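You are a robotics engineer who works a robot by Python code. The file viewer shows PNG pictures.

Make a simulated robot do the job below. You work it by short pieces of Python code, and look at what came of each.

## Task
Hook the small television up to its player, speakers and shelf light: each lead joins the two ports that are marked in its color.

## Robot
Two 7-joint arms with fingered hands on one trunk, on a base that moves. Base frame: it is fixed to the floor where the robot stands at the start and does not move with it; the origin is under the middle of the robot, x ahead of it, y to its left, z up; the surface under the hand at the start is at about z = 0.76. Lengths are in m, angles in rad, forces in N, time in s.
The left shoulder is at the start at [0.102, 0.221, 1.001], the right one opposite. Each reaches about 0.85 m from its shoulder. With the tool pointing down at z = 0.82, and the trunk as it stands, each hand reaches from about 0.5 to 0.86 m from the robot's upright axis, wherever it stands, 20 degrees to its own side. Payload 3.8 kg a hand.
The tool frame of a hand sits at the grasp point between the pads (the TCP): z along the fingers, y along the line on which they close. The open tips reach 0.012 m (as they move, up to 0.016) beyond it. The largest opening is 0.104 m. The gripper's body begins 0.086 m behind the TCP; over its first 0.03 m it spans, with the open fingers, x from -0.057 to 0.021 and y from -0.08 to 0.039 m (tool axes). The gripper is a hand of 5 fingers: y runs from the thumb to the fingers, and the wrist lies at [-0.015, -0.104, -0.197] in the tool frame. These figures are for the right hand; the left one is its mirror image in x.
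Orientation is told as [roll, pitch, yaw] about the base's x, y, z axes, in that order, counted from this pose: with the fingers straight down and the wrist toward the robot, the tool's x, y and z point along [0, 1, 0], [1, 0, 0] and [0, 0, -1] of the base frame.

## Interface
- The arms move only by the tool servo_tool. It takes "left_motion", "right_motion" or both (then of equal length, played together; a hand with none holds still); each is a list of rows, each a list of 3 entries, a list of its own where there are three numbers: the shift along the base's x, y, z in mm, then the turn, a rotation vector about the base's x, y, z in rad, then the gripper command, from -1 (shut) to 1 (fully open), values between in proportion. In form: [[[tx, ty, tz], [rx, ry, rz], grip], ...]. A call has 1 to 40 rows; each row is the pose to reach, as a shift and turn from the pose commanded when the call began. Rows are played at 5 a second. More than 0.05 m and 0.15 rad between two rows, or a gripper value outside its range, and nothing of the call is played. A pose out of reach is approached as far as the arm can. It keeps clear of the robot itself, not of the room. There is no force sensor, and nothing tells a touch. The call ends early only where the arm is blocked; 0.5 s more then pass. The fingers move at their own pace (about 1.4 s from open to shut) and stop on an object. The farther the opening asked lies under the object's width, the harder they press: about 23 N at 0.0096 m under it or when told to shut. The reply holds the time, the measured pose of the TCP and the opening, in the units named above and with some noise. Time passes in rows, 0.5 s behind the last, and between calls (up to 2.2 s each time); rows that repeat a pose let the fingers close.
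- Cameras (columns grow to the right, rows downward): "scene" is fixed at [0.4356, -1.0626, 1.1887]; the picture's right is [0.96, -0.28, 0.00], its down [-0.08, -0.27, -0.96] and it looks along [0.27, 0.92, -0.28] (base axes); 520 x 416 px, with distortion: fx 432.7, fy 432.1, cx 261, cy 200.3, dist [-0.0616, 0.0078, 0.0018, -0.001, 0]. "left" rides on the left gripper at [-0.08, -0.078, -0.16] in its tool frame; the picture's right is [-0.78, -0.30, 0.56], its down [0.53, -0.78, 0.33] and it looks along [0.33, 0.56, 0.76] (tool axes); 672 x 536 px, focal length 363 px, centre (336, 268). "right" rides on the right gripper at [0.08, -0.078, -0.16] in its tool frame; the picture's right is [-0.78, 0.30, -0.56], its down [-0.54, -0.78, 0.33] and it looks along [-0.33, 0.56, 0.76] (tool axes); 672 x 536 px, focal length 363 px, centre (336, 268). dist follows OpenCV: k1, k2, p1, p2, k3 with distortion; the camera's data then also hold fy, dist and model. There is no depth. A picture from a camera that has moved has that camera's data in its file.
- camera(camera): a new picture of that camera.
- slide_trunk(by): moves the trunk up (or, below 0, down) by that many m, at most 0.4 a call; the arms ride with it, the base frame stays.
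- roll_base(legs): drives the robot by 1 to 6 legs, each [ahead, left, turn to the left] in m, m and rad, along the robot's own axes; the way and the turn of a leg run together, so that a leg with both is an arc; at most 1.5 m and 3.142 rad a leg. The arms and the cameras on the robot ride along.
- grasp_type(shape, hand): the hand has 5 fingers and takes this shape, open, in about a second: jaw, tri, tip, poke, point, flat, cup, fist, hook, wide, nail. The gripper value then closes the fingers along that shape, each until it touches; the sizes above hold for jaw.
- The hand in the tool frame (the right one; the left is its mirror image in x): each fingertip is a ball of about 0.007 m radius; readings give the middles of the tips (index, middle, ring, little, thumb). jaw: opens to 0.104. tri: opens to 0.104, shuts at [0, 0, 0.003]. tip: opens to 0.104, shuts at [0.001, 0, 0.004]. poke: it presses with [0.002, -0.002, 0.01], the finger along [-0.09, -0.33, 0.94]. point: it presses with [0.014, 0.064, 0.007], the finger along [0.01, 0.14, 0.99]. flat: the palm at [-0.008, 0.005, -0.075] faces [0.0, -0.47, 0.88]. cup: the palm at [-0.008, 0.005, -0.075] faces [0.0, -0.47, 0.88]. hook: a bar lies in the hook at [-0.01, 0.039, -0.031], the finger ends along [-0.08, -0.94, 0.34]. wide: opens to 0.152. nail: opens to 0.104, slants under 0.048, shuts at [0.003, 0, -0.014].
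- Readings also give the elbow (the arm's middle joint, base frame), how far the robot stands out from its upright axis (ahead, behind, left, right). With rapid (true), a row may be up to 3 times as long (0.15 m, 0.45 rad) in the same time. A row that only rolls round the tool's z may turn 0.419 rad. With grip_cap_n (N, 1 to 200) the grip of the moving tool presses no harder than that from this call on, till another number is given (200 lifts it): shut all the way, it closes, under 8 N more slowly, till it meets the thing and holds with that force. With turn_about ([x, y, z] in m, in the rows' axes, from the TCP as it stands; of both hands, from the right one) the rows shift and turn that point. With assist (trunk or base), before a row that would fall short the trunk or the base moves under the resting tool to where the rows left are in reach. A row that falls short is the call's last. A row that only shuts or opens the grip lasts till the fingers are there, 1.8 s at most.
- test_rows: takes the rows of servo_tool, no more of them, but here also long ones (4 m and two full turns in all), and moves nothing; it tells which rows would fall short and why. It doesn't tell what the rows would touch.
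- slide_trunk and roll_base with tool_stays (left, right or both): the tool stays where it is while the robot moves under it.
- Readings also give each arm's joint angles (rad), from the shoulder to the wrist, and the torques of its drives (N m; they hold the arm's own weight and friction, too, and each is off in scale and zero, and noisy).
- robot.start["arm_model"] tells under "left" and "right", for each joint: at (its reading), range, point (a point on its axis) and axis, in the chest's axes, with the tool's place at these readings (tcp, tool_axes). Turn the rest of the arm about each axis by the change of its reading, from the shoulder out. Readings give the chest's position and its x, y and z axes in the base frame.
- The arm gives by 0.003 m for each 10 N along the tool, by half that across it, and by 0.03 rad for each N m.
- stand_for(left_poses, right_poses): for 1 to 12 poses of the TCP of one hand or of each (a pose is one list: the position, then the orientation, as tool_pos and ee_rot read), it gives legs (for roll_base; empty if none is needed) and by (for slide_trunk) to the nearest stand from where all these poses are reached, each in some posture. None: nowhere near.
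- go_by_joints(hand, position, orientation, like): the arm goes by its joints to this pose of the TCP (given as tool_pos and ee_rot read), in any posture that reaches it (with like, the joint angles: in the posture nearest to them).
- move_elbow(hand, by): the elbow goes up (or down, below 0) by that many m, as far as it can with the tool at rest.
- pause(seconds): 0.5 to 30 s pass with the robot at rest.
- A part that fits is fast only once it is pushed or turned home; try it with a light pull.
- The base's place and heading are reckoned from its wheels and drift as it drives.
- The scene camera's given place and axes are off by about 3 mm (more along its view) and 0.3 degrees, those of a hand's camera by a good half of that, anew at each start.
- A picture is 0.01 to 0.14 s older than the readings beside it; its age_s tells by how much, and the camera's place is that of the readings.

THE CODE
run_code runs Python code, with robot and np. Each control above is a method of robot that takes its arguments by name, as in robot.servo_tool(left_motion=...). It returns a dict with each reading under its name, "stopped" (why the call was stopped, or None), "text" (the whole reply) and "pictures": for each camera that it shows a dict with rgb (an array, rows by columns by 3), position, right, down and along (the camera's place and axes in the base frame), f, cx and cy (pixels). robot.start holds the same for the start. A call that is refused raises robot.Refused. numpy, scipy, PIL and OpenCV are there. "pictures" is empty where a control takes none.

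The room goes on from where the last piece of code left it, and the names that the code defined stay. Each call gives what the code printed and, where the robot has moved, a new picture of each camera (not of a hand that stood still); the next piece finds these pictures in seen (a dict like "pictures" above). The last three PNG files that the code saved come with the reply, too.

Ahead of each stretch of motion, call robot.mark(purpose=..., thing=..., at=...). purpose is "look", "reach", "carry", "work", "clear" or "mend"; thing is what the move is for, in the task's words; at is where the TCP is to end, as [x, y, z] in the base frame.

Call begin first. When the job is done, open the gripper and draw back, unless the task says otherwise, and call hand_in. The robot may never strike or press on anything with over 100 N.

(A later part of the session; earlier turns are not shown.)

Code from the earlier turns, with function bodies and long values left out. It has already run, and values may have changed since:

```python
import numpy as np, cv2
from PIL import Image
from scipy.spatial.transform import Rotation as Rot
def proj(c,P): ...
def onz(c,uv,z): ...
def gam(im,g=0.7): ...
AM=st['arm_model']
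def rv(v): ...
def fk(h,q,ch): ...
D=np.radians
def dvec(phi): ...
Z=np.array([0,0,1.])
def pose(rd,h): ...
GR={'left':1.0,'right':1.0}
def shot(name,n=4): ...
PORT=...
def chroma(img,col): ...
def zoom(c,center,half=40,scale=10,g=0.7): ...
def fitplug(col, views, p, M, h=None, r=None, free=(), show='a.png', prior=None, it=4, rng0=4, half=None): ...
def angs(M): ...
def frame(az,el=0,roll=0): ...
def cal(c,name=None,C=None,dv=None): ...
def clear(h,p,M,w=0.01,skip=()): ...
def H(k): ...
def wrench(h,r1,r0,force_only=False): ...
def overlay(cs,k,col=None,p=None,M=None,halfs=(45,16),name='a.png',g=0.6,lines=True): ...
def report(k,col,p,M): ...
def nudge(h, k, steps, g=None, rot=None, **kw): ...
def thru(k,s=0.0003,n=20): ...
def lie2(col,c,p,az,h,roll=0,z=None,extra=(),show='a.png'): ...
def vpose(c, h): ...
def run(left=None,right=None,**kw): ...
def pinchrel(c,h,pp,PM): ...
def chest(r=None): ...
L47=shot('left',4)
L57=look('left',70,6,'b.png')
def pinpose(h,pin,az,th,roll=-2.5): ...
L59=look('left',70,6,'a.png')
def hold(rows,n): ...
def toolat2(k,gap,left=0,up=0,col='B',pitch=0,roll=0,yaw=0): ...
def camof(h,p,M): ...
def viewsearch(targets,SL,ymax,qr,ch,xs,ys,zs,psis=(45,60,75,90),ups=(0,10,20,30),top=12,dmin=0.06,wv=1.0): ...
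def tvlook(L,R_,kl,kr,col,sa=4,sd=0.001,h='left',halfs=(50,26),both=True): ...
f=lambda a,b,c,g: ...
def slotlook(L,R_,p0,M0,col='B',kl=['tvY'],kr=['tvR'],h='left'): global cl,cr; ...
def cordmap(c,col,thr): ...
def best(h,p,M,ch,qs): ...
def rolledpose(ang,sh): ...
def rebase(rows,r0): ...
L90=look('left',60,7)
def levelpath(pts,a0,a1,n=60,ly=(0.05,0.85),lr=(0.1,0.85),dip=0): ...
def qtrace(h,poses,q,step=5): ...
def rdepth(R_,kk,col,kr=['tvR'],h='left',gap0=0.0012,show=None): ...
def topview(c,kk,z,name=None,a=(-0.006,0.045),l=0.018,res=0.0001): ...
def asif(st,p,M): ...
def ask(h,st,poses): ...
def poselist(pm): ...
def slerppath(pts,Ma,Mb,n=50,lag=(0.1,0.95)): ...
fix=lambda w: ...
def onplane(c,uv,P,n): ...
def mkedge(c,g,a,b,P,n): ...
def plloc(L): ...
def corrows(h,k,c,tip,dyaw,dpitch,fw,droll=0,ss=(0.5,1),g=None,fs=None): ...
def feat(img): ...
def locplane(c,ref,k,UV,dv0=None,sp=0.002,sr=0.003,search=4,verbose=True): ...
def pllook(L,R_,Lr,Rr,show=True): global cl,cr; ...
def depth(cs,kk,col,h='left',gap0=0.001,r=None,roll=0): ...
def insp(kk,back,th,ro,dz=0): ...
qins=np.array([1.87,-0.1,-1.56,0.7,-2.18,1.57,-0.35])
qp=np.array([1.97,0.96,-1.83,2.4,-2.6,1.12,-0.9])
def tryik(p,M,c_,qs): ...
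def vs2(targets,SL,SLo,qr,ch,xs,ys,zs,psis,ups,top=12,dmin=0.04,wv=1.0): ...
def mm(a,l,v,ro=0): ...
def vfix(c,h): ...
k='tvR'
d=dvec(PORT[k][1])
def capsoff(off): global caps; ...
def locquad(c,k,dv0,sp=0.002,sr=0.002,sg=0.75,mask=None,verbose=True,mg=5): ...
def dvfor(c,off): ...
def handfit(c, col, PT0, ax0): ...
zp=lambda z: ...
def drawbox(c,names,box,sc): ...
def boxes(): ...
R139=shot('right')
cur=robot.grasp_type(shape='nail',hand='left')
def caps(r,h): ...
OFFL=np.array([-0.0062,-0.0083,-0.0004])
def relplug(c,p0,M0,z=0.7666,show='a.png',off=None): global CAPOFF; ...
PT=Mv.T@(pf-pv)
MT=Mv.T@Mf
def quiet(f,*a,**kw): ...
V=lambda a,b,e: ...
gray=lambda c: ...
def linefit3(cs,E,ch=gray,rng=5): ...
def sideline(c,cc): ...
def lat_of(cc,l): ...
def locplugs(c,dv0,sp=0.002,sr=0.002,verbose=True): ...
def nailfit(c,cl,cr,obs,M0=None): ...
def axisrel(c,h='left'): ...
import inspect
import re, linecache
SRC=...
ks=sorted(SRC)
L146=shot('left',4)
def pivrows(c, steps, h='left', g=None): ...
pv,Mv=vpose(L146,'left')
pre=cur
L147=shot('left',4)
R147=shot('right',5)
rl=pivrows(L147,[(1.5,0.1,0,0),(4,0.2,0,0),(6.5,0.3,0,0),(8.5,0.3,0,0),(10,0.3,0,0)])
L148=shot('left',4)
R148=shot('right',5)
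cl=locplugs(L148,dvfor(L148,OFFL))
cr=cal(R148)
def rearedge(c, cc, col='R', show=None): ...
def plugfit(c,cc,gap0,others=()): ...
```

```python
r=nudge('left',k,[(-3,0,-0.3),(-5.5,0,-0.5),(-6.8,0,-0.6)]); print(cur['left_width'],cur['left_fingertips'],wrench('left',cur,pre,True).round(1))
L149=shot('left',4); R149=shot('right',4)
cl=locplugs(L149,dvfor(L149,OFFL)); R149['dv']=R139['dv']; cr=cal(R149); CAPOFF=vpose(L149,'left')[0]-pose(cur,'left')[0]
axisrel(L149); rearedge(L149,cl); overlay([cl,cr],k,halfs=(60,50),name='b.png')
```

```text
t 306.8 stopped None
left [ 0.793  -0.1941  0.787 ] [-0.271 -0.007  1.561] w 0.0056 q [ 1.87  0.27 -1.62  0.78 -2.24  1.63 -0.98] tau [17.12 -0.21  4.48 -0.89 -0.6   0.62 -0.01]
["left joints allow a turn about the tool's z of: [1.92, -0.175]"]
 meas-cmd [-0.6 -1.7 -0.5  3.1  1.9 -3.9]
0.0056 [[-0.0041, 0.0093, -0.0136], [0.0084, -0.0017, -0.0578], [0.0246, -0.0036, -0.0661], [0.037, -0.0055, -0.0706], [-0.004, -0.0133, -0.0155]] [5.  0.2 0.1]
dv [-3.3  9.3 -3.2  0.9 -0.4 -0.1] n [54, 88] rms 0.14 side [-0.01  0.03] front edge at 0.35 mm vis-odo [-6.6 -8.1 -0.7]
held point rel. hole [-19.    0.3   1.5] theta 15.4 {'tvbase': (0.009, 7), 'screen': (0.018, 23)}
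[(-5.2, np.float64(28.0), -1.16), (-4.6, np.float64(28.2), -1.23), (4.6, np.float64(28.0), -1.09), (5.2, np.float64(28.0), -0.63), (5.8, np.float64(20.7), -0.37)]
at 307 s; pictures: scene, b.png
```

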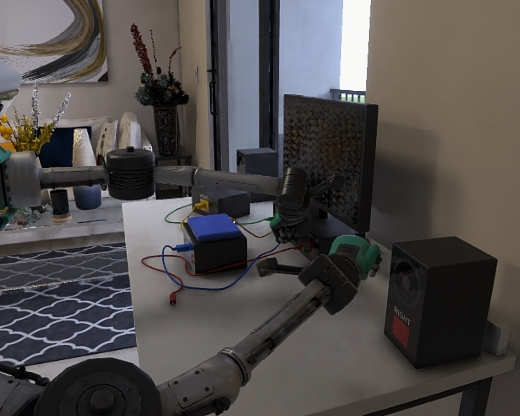

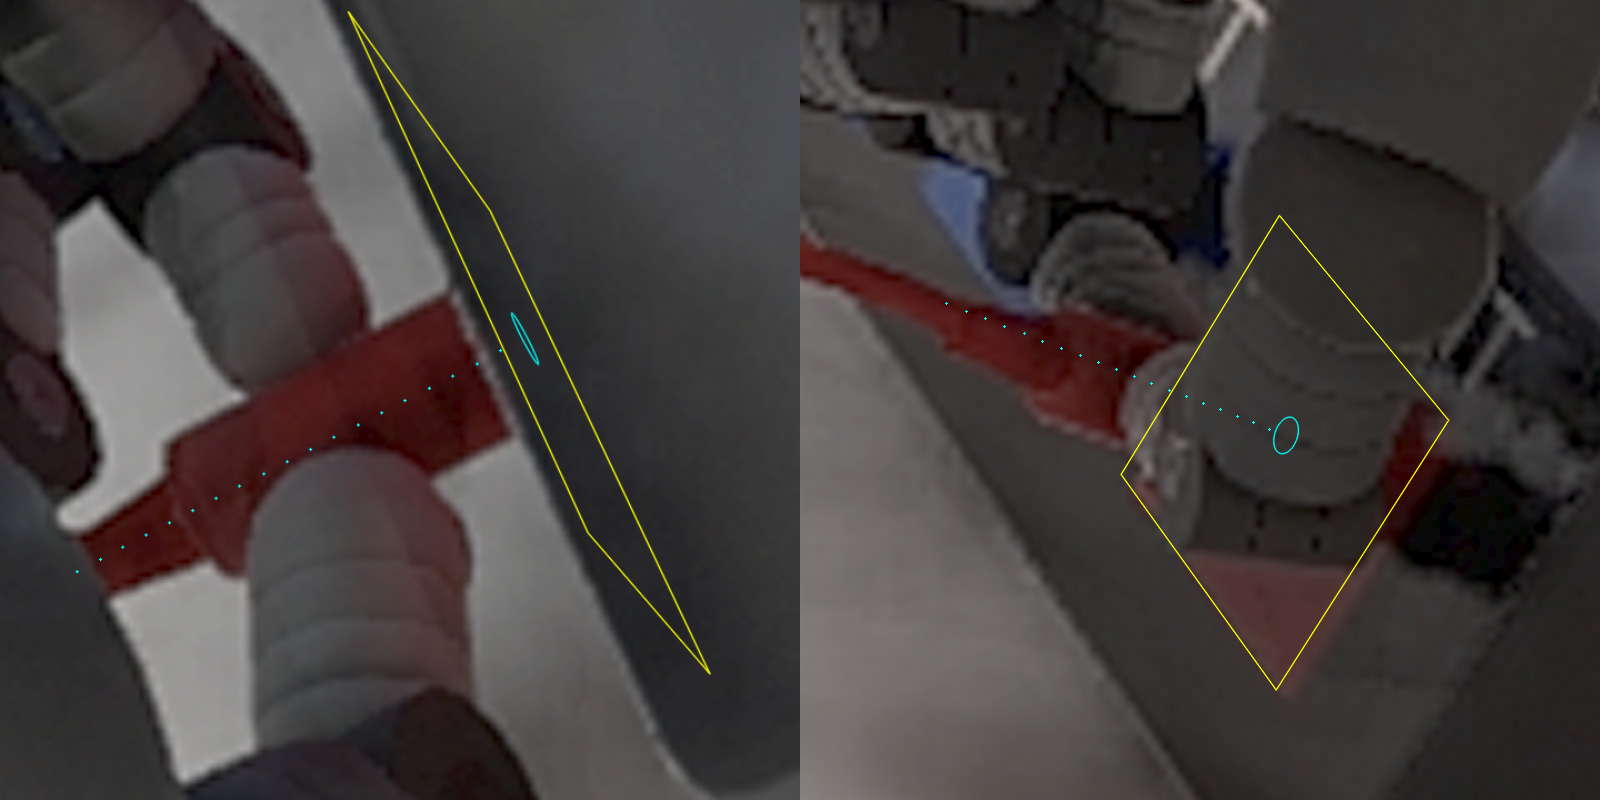

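```python
S149=shot('scene',6); cs=cal(S149)
im,T=zoom(S149,(200,272),70,12,0.7)
for x in np.arange(0.40,0.81,0.05):
    for y in np.arange(-0.40,-0.04,0.05):
        q_=T(proj(cs,np.array([x,y,0.763]))); cv2.circle(im,tuple(np.round(q_).astype(int).tolist()),2,(0,255,255),-1); cv2.putText(im,'%.2f,%.2f'%(x,y),tuple(np.round(q_+[3,-3]).astype(int).tolist()),0,0.4,(0,255,255),1)
Image.fromarray(im).save('a.png')
pr2,Mr2=lie2('R',S149,[0.478,-0.315,0.7666],-93,None,z=0.7666,show='b.png'); print(pr2,angs(Mr2))
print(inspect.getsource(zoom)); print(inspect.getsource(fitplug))
for i in ks[-22:-15]: print('-----',i); print(SRC[i][:2500])
```

```text
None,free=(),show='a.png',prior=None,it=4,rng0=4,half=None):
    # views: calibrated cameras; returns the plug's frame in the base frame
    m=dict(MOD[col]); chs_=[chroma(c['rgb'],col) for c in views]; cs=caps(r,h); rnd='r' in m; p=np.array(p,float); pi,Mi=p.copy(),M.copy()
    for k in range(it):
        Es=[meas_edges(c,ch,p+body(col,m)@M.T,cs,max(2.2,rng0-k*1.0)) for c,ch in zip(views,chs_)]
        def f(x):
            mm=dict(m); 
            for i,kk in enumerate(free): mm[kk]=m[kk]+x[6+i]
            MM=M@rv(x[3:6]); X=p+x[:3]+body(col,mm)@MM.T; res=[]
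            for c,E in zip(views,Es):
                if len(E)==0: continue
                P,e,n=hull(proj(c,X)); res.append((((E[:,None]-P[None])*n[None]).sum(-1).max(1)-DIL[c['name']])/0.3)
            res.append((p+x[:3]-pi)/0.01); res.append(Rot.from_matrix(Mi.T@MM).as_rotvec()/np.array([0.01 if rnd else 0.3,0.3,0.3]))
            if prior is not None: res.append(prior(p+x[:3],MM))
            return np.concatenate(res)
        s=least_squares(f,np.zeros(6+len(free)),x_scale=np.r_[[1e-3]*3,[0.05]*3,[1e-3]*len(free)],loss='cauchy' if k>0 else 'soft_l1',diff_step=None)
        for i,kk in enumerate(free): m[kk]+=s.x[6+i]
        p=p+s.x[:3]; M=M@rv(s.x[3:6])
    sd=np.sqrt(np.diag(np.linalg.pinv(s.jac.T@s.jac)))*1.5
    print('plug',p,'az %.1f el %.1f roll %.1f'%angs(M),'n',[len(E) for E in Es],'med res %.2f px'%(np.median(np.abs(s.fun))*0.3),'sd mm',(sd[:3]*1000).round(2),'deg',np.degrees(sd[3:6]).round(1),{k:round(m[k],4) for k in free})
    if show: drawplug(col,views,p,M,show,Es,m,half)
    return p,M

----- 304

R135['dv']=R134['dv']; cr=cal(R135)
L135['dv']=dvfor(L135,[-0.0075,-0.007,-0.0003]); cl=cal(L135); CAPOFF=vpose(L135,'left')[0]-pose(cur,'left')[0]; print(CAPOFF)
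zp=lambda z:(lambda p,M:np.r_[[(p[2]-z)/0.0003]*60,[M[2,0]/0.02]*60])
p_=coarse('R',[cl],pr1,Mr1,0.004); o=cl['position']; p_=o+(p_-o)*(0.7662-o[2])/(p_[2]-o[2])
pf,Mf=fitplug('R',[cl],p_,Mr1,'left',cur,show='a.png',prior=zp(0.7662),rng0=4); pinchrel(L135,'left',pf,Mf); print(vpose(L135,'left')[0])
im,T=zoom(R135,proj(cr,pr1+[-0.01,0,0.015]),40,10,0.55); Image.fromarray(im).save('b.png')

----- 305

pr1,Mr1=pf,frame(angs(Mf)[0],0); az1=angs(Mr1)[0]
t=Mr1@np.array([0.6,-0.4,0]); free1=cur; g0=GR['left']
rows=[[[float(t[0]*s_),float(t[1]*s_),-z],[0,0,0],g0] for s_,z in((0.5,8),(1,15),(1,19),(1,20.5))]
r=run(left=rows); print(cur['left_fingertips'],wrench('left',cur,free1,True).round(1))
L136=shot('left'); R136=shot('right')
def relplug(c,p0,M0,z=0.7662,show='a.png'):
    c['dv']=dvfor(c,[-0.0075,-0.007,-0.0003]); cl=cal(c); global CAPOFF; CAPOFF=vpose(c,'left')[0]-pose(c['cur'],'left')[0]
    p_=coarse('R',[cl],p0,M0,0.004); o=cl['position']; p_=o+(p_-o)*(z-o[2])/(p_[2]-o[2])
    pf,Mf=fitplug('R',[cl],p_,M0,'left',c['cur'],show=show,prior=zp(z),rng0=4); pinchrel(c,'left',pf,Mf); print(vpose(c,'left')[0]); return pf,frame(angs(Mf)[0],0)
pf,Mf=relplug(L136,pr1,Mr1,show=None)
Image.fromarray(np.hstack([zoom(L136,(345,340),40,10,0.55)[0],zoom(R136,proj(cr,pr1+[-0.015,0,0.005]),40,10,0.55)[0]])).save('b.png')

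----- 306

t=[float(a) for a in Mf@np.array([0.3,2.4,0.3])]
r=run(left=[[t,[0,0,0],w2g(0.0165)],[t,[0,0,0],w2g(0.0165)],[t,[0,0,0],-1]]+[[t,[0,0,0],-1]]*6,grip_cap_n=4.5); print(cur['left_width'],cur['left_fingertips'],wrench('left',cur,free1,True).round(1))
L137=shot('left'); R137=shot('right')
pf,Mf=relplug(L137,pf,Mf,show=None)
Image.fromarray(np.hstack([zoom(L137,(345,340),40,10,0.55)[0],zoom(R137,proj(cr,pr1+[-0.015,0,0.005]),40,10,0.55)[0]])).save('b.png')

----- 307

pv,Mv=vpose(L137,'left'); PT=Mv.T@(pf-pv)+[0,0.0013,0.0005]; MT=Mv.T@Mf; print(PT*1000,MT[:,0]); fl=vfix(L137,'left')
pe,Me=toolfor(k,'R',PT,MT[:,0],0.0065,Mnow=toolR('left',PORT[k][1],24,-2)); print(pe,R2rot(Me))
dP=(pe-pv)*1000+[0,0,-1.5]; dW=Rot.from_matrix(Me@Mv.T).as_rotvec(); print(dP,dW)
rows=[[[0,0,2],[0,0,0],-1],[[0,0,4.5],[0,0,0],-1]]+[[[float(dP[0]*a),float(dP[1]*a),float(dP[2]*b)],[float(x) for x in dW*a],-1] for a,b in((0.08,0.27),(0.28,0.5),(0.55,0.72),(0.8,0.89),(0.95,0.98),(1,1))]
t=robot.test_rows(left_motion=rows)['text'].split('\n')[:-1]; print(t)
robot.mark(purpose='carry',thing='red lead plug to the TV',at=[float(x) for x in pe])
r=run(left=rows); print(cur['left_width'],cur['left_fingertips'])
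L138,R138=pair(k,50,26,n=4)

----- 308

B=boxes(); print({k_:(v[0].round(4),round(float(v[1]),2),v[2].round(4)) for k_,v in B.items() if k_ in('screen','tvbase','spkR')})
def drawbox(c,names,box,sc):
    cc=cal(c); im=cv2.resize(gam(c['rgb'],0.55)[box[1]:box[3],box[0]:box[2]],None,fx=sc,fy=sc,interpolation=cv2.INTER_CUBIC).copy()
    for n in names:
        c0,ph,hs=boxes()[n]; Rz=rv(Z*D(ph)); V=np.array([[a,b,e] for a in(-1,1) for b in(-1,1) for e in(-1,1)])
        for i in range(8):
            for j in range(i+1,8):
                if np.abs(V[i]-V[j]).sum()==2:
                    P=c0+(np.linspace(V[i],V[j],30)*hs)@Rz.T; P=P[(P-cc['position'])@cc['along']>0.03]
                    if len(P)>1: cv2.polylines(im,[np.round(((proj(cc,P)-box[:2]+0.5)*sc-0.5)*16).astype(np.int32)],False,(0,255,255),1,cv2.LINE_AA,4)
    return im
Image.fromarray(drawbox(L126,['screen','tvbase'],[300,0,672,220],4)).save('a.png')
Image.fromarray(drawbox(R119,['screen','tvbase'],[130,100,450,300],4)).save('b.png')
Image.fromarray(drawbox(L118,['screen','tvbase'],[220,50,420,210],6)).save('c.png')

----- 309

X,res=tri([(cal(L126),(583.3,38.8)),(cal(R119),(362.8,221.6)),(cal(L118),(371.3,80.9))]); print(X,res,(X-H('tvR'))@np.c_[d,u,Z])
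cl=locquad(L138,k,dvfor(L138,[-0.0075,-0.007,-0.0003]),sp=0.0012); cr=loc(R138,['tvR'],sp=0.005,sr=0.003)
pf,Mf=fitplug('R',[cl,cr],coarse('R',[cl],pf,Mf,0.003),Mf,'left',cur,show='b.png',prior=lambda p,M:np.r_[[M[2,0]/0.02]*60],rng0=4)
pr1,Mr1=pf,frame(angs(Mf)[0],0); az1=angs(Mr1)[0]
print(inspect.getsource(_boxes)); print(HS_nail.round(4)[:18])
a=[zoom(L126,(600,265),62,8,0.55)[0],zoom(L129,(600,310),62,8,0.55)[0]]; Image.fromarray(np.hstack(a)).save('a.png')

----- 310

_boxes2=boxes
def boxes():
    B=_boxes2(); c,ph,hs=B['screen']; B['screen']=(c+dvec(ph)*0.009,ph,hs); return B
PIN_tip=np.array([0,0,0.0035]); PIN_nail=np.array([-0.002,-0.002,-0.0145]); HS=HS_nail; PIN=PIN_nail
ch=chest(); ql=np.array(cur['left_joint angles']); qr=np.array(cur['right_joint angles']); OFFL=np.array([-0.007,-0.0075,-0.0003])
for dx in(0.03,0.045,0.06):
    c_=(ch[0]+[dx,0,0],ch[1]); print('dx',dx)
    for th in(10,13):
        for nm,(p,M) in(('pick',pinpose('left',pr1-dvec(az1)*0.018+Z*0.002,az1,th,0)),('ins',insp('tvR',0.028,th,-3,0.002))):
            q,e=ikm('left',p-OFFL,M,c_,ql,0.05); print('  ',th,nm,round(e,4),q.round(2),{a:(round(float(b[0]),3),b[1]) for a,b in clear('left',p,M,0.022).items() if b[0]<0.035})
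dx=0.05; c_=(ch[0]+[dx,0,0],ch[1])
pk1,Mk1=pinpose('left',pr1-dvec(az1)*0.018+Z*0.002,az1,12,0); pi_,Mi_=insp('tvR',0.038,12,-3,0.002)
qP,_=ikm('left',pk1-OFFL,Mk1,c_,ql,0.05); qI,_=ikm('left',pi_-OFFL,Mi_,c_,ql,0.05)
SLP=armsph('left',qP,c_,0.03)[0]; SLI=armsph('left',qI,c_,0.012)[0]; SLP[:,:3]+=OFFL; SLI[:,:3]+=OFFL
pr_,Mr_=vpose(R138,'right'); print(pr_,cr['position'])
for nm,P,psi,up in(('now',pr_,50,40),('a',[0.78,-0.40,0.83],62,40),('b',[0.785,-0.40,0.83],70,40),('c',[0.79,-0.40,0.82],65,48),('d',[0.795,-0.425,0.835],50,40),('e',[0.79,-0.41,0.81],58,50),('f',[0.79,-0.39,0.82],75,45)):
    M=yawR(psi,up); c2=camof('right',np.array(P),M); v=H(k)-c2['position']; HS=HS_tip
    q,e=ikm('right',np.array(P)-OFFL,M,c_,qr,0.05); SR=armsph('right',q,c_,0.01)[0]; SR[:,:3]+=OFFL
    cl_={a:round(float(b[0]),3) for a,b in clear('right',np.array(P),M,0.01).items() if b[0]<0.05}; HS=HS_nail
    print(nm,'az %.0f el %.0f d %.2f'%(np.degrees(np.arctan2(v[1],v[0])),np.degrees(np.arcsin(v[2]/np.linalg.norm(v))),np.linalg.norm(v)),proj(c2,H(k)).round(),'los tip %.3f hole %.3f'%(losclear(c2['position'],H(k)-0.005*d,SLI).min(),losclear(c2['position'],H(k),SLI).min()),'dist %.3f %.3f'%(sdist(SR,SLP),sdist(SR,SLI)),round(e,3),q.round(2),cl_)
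at 307 s; pictures: a.png, b.png
```

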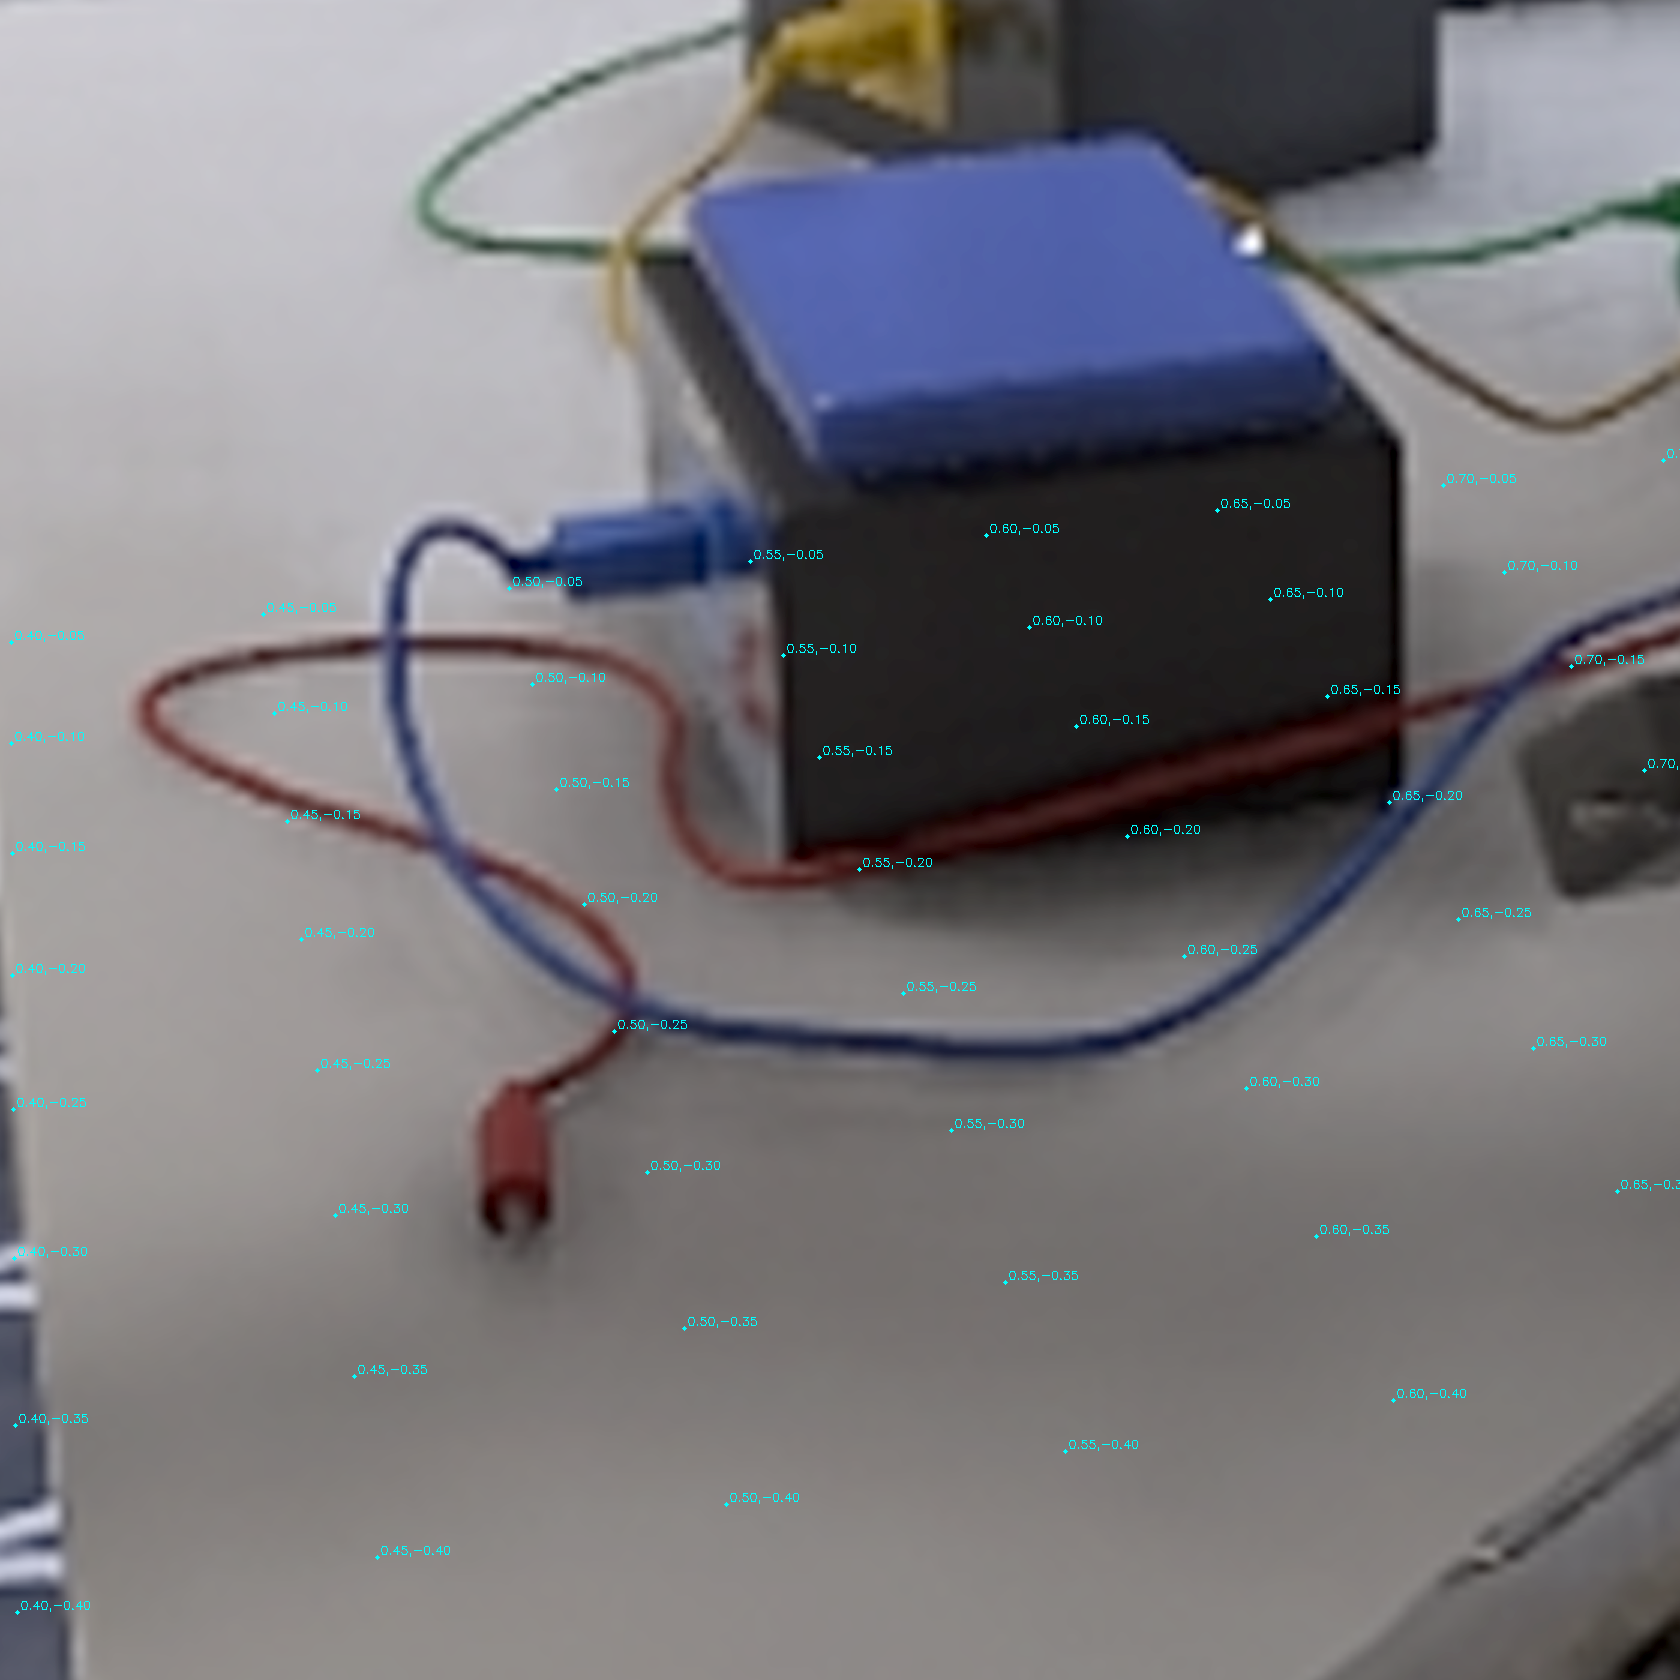

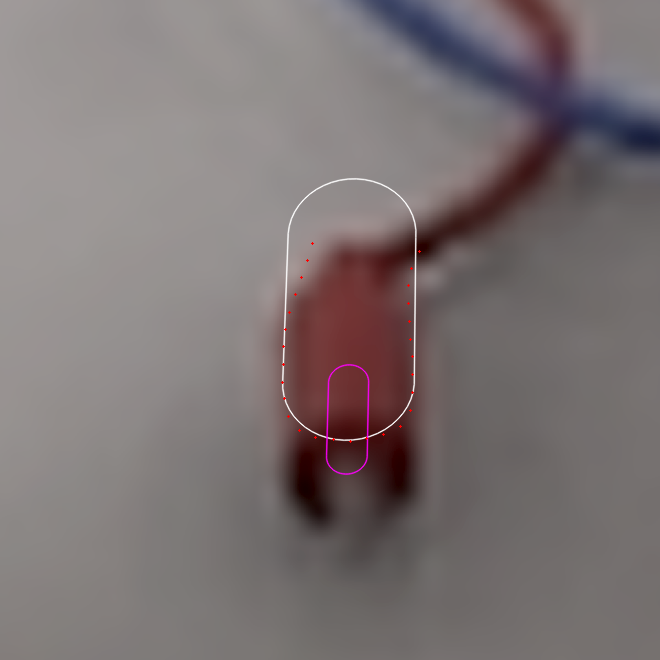

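```python
Tinv=lambda xy:(np.array(xy)+0.5)/12-0.5+np.array([130,202])
print(T(np.array([130.,202.])), onz(cs,Tinv((515,1208)),0.7666), onz(cs,Tinv((516,1090)),0.768))
B=boxes(); print(B['spkR'], PORT['spkR'], H('spkR'))
print(np.array(AM['left']['range']).round(2).tolist())
pr2=onz(cs,Tinv((515,1208)),0.7666); az2=-93.0
ch=chest(); ql=np.array(cur['left_joint angles']); qr=np.array(cur['right_joint angles']); bx=np.array(cur['robot x, y, heading'])
def chat(x,y,psi,dz=0):
    A=rv(Z*(D(psi)-bx[2])); return (A@(ch[0]-[bx[0],bx[1],0])+[x,y,dz],A@ch[1])
for th in(12,15):
    p,M=pinpose('left',pr2-dvec(az2)*0.018,az2,th,0)
    for b in((0.033,-0.435,0),(0.033,-0.435,-10),(0.033,-0.45,-20),(0.0,-0.45,-20),(0.0,-0.5,-20)):
        e,q=tryik(p-OFFL,M,chat(*b),[ql,qp]); print('pick',th,b,round(e,4),q.round(2),fk('left',q,chat(*b))[2][3].round(2))
for b in((0.033,-0.435,-15),(0.033,-0.435,-30),(0.033,-0.48,-20),(0.033,-0.48,-30),(0.05,-0.52,-20),(0.05,-0.52,-30)):
    for th in(15,22):
        for ro in(-15,0,15):
            p,M=insp('spkR',0.014,th,ro); e,q=tryik(p-OFFL,M,chat(*b),[ql,qins]); print('ins',b,th,ro,round(e,4),q.round(2),fk('left',q,chat(*b))[2][3].round(2),{a:(round(float(b_[0]),3),b_[1]) for a,b_ in clear('left',p,M,0.012).items() if b_[0]<0.025})
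```

```text
[5.5 5.5] [ 0.4778 -0.3122  0.7666] [ 0.4814 -0.2758  0.768 ]
(array([ 0.8681, -0.5639,  0.8458]), np.float64(-2.511292355842377), array([0.0575, 0.05  , 0.0842])) [array([ 0.8106, -0.5614,  0.798 ]), np.float64(-2.511292355842377)] [ 0.8106 -0.5614  0.7998]
[[-1.15, 2.97], [-0.4, 2.57], [-2.57, 2.57], [0.03, 2.51], [-2.86, 2.86], [-2.01, 2.01], [-3.0, 3.0]]
pick 12 (0.033, -0.435, 0) 0.0046 [ 2.37  1.23 -2.29  2.46 -2.32  0.92 -1.63] [0.25 0.05 1.04]
pick 12 (0.033, -0.435, -10) 0.0355 [ 2.61  1.59 -2.52  2.46 -2.23  0.98 -1.9 ] [0.25 0.05 0.99]
pick 12 (0.033, -0.45, -20) 0.056 [ 2.77  2.34 -2.45  2.46 -2.17  1.3  -2.5 ] [ 0.18 -0.03  0.84]
pick 12 (0.0, -0.45, -20) 0.0302 [ 2.48  2.08 -2.28  2.46 -2.17  1.09 -2.26] [0.18 0.01 0.92]
pick 12 (0.0, -0.5, -20) 0.0164 [ 2.25  2.22 -2.05  2.46 -2.05  0.98 -2.44] [ 0.12 -0.04  0.94]
pick 15 (0.033, -0.435, 0) 0.0038 [ 2.34  1.28 -2.27  2.46 -2.32  0.87 -1.65] [0.24 0.06 1.03]
pick 15 (0.033, -0.435, -10) 0.0338 [ 2.6   1.66 -2.52  2.46 -2.21  0.94 -1.95] [0.23 0.05 0.98]
pick 15 (0.033, -0.45, -20) 0.0525 [ 2.7   2.35 -2.39  2.46 -2.11  1.22 -2.51] [ 0.17 -0.03  0.85]
pick 15 (0.0, -0.45, -20) 0.0271 [ 2.47  2.13 -2.28  2.46 -2.14  1.05 -2.3 ] [0.16 0.   0.91]
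pick 15 (0.0, -0.5, -20) 0.0121 [ 2.17  2.24 -2.    2.46 -2.    0.9  -2.44] [ 0.11 -0.04  0.95]
ins (0.033, -0.435, -15) 15 -15 0.0266 [ 1.83 -0.16 -1.23  0.3  -2.38  1.62 -0.82] [ 0.44 -0.39  0.99] {'spkR': (0.006, 1)}
ins (0.033, -0.435, -15) 15 0 0.0475 [ 1.8  -0.22 -1.24  0.3  -2.6   1.73 -0.84] [ 0.43 -0.41  0.98] {'spkR': (0.006, 1)}
ins (0.033, -0.435, -15) 15 15 0.0682 [ 1.76 -0.27 -1.29  0.3  -2.78  1.82 -0.89] [ 0.42 -0.42  0.97] {'spkR': (0.006, 1)}
ins (0.033, -0.435, -15) 22 -15 0.0136 [ 1.83 -0.18 -1.36  0.3  -2.32  1.56 -0.71] [ 0.44 -0.4   0.99] {'spkR': (0.006, 6)}
ins (0.033, -0.435, -15) 22 0 0.0344 [ 1.8  -0.24 -1.33  0.3  -2.57  1.68 -0.75] [ 0.43 -0.41  0.98] {'spkR': (0.006, 6)}
ins (0.033, -0.435, -15) 22 15 0.0547 [ 1.75 -0.28 -1.37  0.3  -2.77  1.77 -0.81] [ 0.42 -0.42  0.97] {'spkR': (0.006, 6)}
ins (0.033, -0.435, -30) 15 -15 0.0 [ 1.91  0.4  -1.62  0.81 -1.95  1.71 -0.59] [ 0.52 -0.36  1.  ] {'spkR': (0.006, 1)}
ins (0.033, -0.435, -30) 15 0 0.0 [ 1.87  0.13 -1.63  0.42 -2.15  1.8  -0.77] [ 0.49 -0.43  0.99] {'spkR': (0.006, 1)}
ins (0.033, -0.435, -30) 15 15 0.018 [ 1.8   0.01 -1.54  0.3  -2.47  1.88 -0.86] [ 0.47 -0.46  0.97] {'spkR': (0.006, 1)}
ins (0.033, -0.435, -30) 22 -15 0.0 [ 1.86  0.46 -1.54  0.96 -2.1   1.72 -0.45] [ 0.52 -0.34  0.99] {'spkR': (0.006, 6)}
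ins (0.033, -0.435, -30) 22 0 0.0 [ 1.87  0.26 -1.67  0.71 -2.17  1.81 -0.57] [ 0.51 -0.4   0.99] {'spkR': (0.006, 6)}
ins (0.033, -0.435, -30) 22 15 0.0044 [ 1.8  -0.01 -1.68  0.3  -2.4   1.83 -0.77] [ 0.47 -0.47  0.97] {'spkR': (0.006, 6)}
ins (0.033, -0.48, -20) 15 -15 0.0 [ 1.86  0.15 -1.48  0.59 -2.11  1.69 -0.74] [ 0.48 -0.39  0.99] {'spkR': (0.006, 1)}
ins (0.033, -0.48, -20) 15 0 0.01 [ 1.84 -0.07 -1.48  0.3  -2.34  1.74 -0.86] [ 0.46 -0.45  0.99] {'spkR': (0.006, 1)}
ins (0.033, -0.48, -20) 15 15 0.0293 [ 1.78 -0.12 -1.45  0.3  -2.6   1.84 -0.9 ] [ 0.45 -0.46  0.97] {'spkR': (0.006, 1)}
ins (0.033, -0.48, -20) 22 -15 0.0 [ 1.84  0.25 -1.5   0.81 -2.16  1.67 -0.56] [ 0.49 -0.37  0.99] {'spkR': (0.006, 6)}
ins (0.033, -0.48, -20) 22 0 0.0 [ 1.86 -0.   -1.65  0.46 -2.22  1.72 -0.7 ] [ 0.47 -0.43  0.99] {'spkR': (0.006, 6)}
ins (0.033, -0.48, -20) 22 15 0.0154 [ 1.79 -0.14 -1.58  0.3  -2.53  1.79 -0.81] [ 0.45 -0.47  0.97] {'spkR': (0.006, 6)}
ins (0.033, -0.48, -30) 15 -15 0.0 [ 1.84  0.58 -1.48  1.01 -2.06  1.77 -0.58] [ 0.52 -0.35  0.99] {'spkR': (0.006, 1)}
ins (0.033, -0.48, -30) 15 0 0.0 [ 1.92  0.39 -1.73  0.8  -2.05  1.83 -0.64] [ 0.52 -0.41  1.  ] {'spkR': (0.006, 1)}
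ins (0.033, -0.48, -30) 15 15 0.0 [ 1.89  0.13 -1.94  0.46 -2.06  1.87 -0.79] [ 0.49 -0.48  0.99] {'spkR': (0.006, 1)}
ins (0.033, -0.48, -30) 22 -15 0.0 [ 1.89  0.63 -1.61  1.14 -2.04  1.7  -0.42] [ 0.52 -0.34  1.  ] {'spkR': (0.006, 6)}
ins (0.033, -0.48, -30) 22 0 0.0 [ 2.02  0.43 -1.96  0.97 -1.92  1.73 -0.46] [ 0.52 -0.39  1.02] {'spkR': (0.006, 6)}
ins (0.033, -0.48, -30) 22 15 0.0 [ 1.9   0.27 -1.88  0.73 -2.17  1.89 -0.61] [ 0.51 -0.44  0.99] {'spkR': (0.006, 6)}
ins (0.05, -0.52, -20) 15 -15 0.0 [ 1.87  0.4  -1.53  0.96 -2.03  1.73 -0.62] [ 0.51 -0.36  0.99] {'spkR': (0.006, 1)}
ins (0.05, -0.52, -20) 15 0 0.0 [ 1.93  0.2  -1.78  0.75 -2.01  1.79 -0.68] [ 0.51 -0.42  1.  ] {'spkR': (0.006, 1)}
ins (0.05, -0.52, -20) 15 15 0.0 [ 1.83 -0.08 -1.76  0.31 -2.28  1.84 -0.89] [ 0.47 -0.49  0.98] {'spkR': (0.006, 1)}
ins (0.05, -0.52, -20) 22 -15 0.0 [ 1.82  0.45 -1.47  1.1  -2.16  1.73 -0.49] [ 0.51 -0.35  0.98] {'spkR': (0.006, 6)}
ins (0.05, -0.52, -20) 22 0 0.0 [ 1.93  0.28 -1.78  0.93 -2.08  1.77 -0.52] [ 0.51 -0.4   1.01] {'spkR': (0.006, 6)}
ins (0.05, -0.52, -20) 22 15 0.0 [ 1.9   0.08 -1.9   0.68 -2.17  1.86 -0.65] [ 0.5  -0.45  0.99] {'spkR': (0.006, 6)}
ins (0.05, -0.52, -30) 15 -15 0.0 [ 1.91  0.75 -1.61  1.25 -1.95  1.74 -0.51] [ 0.54 -0.34  1.  ] {'spkR': (0.006, 1)}
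ins (0.05, -0.52, -30) 15 0 0.0 [ 1.97  0.59 -1.79  1.11 -1.99  1.85 -0.54] [ 0.54 -0.39  1.01] {'spkR': (0.006, 1)}
ins (0.05, -0.52, -30) 15 15 0.0 [ 2.06  0.37 -2.15  0.93 -1.85  1.87 -0.58] [ 0.53 -0.45  1.03] {'spkR': (0.006, 1)}
ins (0.05, -0.52, -30) 22 -15 0.0 [ 1.9   0.79 -1.62  1.36 -2.04  1.71 -0.38] [ 0.54 -0.33  1.  ] {'spkR': (0.006, 6)}
ins (0.05, -0.52, -30) 22 0 0.0 [ 1.95  0.64 -1.76  1.23 -2.09  1.84 -0.42] [ 0.54 -0.37  1.01] {'spkR': (0.006, 6)}
ins (0.05, -0.52, -30) 22 15 0.0 [ 2.01  0.46 -2.01  1.07 -2.05  1.9  -0.47] [ 0.54 -0.42  1.02] {'spkR': (0.006, 6)}
at 307 s; pictures: none, as the robot has not moved
```

```python
cands=[]
for n_,c in list(globals().items()):
    if re.fullmatch(r'[LR]\d+\w?',n_) and isinstance(c,dict) and 'rgb' in c:
        P=np.array([0.196,-0.895,0.8]); v=P-c['position']
        if v@c['along']>0.1:
            uv=proj(c,P)
            if 10<uv[0]<660 and 10<uv[1]<530: cands.append((n_,uv.round(),round(float(np.linalg.norm(v)),2)))
print(cands)
cr=cal(R149); v=H('tvR')-cr['position']; print('tvR view az %.0f el %.0f d %.2f'%(np.degrees(np.arctan2(v[1],v[0]))-2.6,np.degrees(np.arcsin(v[2]/np.linalg.norm(v))),np.linalg.norm(v)))
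p0,M0=pose(cur,'left')
for th,ro in((12,0),(14,0),(14,-3)):
  for dz in (0.02,0):
    p,M=pinpose('left',pr2-dvec(az2)*0.018+Z*dz,az2,th,ro); p=p-OFFL
    rows=[[[0,0,50],[0,0,0],-0.5],[[float(a) for a in (p-p0)*1000+[0,0,30]],[float(a) for a in Rot.from_matrix(M@M0.T).as_rotvec()],-0.5],[[float(a) for a in (p-p0)*1000],[float(a) for a in Rot.from_matrix(M@M0.T).as_rotvec()],-0.5]]
    print(th,ro,dz,robot.test_rows(left_motion=rows)['text'].split('\n')[:-1])
```

```text
[]
tvR view az 56 el -17 d 0.37
12 0 0.02 ['every row is in reach']
12 0 0 ['every row is in reach']
14 0 0.02 ['every row is in reach']
14 0 0 ['every row is in reach']
14 -3 0.02 ['every row is in reach']
14 -3 0 ['every row is in reach']
at 307 s; pictures: scene
```

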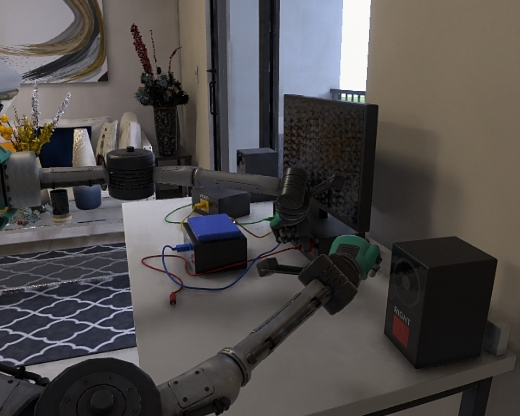

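```python
for i in ks:
    if re.search(r'sideboard|-0\.89|-0\.9\b',SRC[i]) and i<320 and len(SRC[i])<2500 and ('onz' in SRC[i] or 'tri(' in SRC[i] or 'sideboard' in SRC[i]): print('-----',i); print(SRC[i][:1500])
c2=[]
for n_,c in list(globals().items()):
    if isinstance(c,dict) and 'rgb' in c and 'along' in c:
        a=np.array(c['along']); 
        if a[1]<-0.25: c2.append((n_,a.round(2).tolist(),np.round(c['position'],2).tolist()))
print(c2)
```

```text
[('R', [0.55, -0.33, -0.76], [0.37, -0.32, 1.31]), ('L', [0.43, -0.64, -0.64], [0.49, 0.32, 0.91]), ('cR', [0.56, -0.33, -0.76], [0.37, -0.32, 1.31]), ('L46', [0.1, -0.55, -0.83], [0.57, -0.05, 1.08]), ('cL', [0.1, -0.56, -0.83], [0.57, -0.05, 1.08]), ('L47', [0.1, -0.56, -0.83], [0.6, -0.42, 1.08]), ('L48', [0.11, -0.55, -0.83], [0.59, -0.4, 0.99]), ('L49', [0.11, -0.55, -0.83], [0.59, -0.38, 0.97]), ('L50', [0.11, -0.55, -0.83], [0.58, -0.36, 0.96]), ('L51', [0.11, -0.56, -0.82], [0.58, -0.36, 0.96]), ('L52', [0.11, -0.55, -0.83], [0.58, -0.36, 0.97]), ('L53', [0.04, -0.55, -0.83], [0.61, -0.43, 0.98]), ('L54', [0.1, -0.33, -0.94], [0.59, -0.44, 0.97]), ('L55', [0.02, -0.59, -0.81], [0.61, -0.38, 0.95]), ('L56', [0.02, -0.6, -0.8], [0.61, -0.38, 0.95]), ('REF', [-0.33, -0.43, -0.84], [0.49, -0.35, 0.95]), ('L57', [-0.04, -0.52, -0.85], [0.51, -0.39, 0.98]), ('L58', [0.41, -0.53, -0.74], [0.4, -0.39, 0.93]), ('L59', [-0.37, -0.47, -0.8], [0.49, -0.38, 0.97]), ('L60', [-0.32, -0.42, -0.85], [0.49, -0.35, 0.96]), ('L61', [-0.32, -0.43, -0.85], [0.49, -0.35, 0.95]), ('L62', [-0.33, -0.43, -0.84], [0.49, -0.35, 0.95]), ('L63', [-0.33, -0.43, -0.84], [0.49, -0.35, 0.95]), ('L74', [0.59, -0.38, -0.71], [0.46, -0.48, 0.97]), ('L75', [0.58, -0.37, -0.72], [0.46, -0.51, 0.94]), ('L76', [0.58, -0.37, -0.72], [0.46, -0.51,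 0.94]), ('L78', [0.09, -0.74, -0.67], [0.76, 0.04, 0.91]), ('L79', [0.08, -0.74, -0.67], [0.76, 0.04, 0.9]), ('L80', [0.08, -0.74, -0.67], [0.77, 0.04, 0.9]), ('L81', [0.08, -0.74, -0.67], [0.77, 0.04, 0.9]), ('L82', [0.08, -0.74, -0.67], [0.78, 0.04, 0.9]), ('L83', [0.08, -0.74, -0.67], [0.77, 0.04, 0.9]), ('L84', [0.08, -0.74, -0.67], [0.77, 0.04, 0.9]), ('L85', [0.08, -0.74, -0.67], [0.77, 0.04, 0.9]), ('L86', [0.07, -0.74, -0.67], [0.78, 0.04, 0.9]), ('L87', [0.08, -0.74, -0.67], [0.77, 0.04, 0.9]), ('L88', [0.08, -0.74, -0.67], [0.77, 0.04, 0.9]), ('cC', [0.08, -0.74, -0.67], [0.77, 0.04, 0.9]), ('L89', [0.13, -0.64, -0.76], [0.49, -0.21, 0.98]), ('L90', [-0.21, -0.66, -0.72], [0.54, -0.22, 0.94]), ('L91', [-0.21, -0.66, -0.72], [0.54, -0.22, 0.94]), ('L92', [0.06, -0.77, -0.64], [0.74, 0.11, 0.94]), ('L93', [0.08, -0.77, -0.63], [0.75, 0.12, 0.9]), ('L94', [0.08, -0.77, -0.63], [0.76, 0.11, 0.9]), ('L95', [0.07, -0.77, -0.64], [0.76, 0.11, 0.9]), ('L96', [0.07, -0.77, -0.63], [0.77, 0.12, 0.9]), ('L97', [0.08, -0.77, -0.64], [0.77, 0.12, 0.9]), ('L98', [0.08, -0.77, -0.63], [0.78, 0.12, 0.9]), ('L99', [0.08, -0.77, -0.63], [0.77, 0.12, 0.9]), ('L104', [0.42, -0.65, -0.63], [0.47, 0.32, 0.93]), ('cl2', [0.42, -0.65, -0.63], [0.48, 0.32, 0.93]), ('L105', [0.42, -0.65, -0.63], [0.49, 0.33, 0.9]), ('L106', [0.43, -0.65, -0.63], [0.49, 0.33, 0.89]), ('c5', [0.42, -0.65, -0.63], [0.49, 0.33, 0.9]), ('L107', [0.43, -0.64, -0.63], [0.5, 0.33, 0.89]), ('L108', [0.43, -0.64, -0.64], [0.5, 0.33, 0.89]), ('L109', [0.43, -0.64, -0.63], [0.48, 0.32, 0.91]), ('L110', [0.43, -0.64, -0.64], [0.49, 0.32, 0.91]), ('L111', [0.43, -0.64, -0.64], [0.49, 0.32, 0.91]), ('L112', [0.43, -0.64, -0.63], [0.5, 0.33, 0.89]), ('L113', [0.43, -0.64, -0.63], [0.51, 0.33, 0.9]), ('L114', [0.43, -0.64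, -0.63], [0.51, 0.33, 0.89]), ('L115', [0.43, -0.64, -0.63], [0.52, 0.33, 0.89]), ('L116', [0.44, -0.64, -0.63], [0.51, 0.33, 0.89])]
at 307 s; pictures: none, as the robot has not moved
```

```python
def markpts(c,P,sc=1.4):
    im=cv2.resize(gam(c['rgb'],0.7),None,fx=sc,fy=sc,interpolation=cv2.INTER_CUBIC).copy()
    for p_ in P:
        p_=np.array(p_,float)
        if (p_-c['position'])@c['along']>0.05:
            q_=proj(c,p_)*sc; cv2.circle(im,tuple(np.round(q_).astype(int).tolist()),3,(0,255,255),-1); cv2.putText(im,'%.2f,%.2f,%.2f'%tuple(p_),tuple(np.round(q_+[3,-3]).astype(int).tolist()),0,0.4,(0,255,255),1)
    return im
P=[(0.196,-0.895,0.8),(0.4,-0.655,0.761),(0.3,-0.9,0.8),(0.4,-0.9,0.8),(0.23,-0.95,0.91),(0.1,-0.9,0.8),(0.4,-0.9,0.0),(0.196,-0.895,0.)]
Image.fromarray(np.hstack([markpts(c,P) for c in(L57,L59)])).save('a.png')
Image.fromarray(np.hstack([markpts(c,P) for c in(L90,L47)])).save('b.png')
```

```text
at 307 s; pictures: a.png, b.png
```

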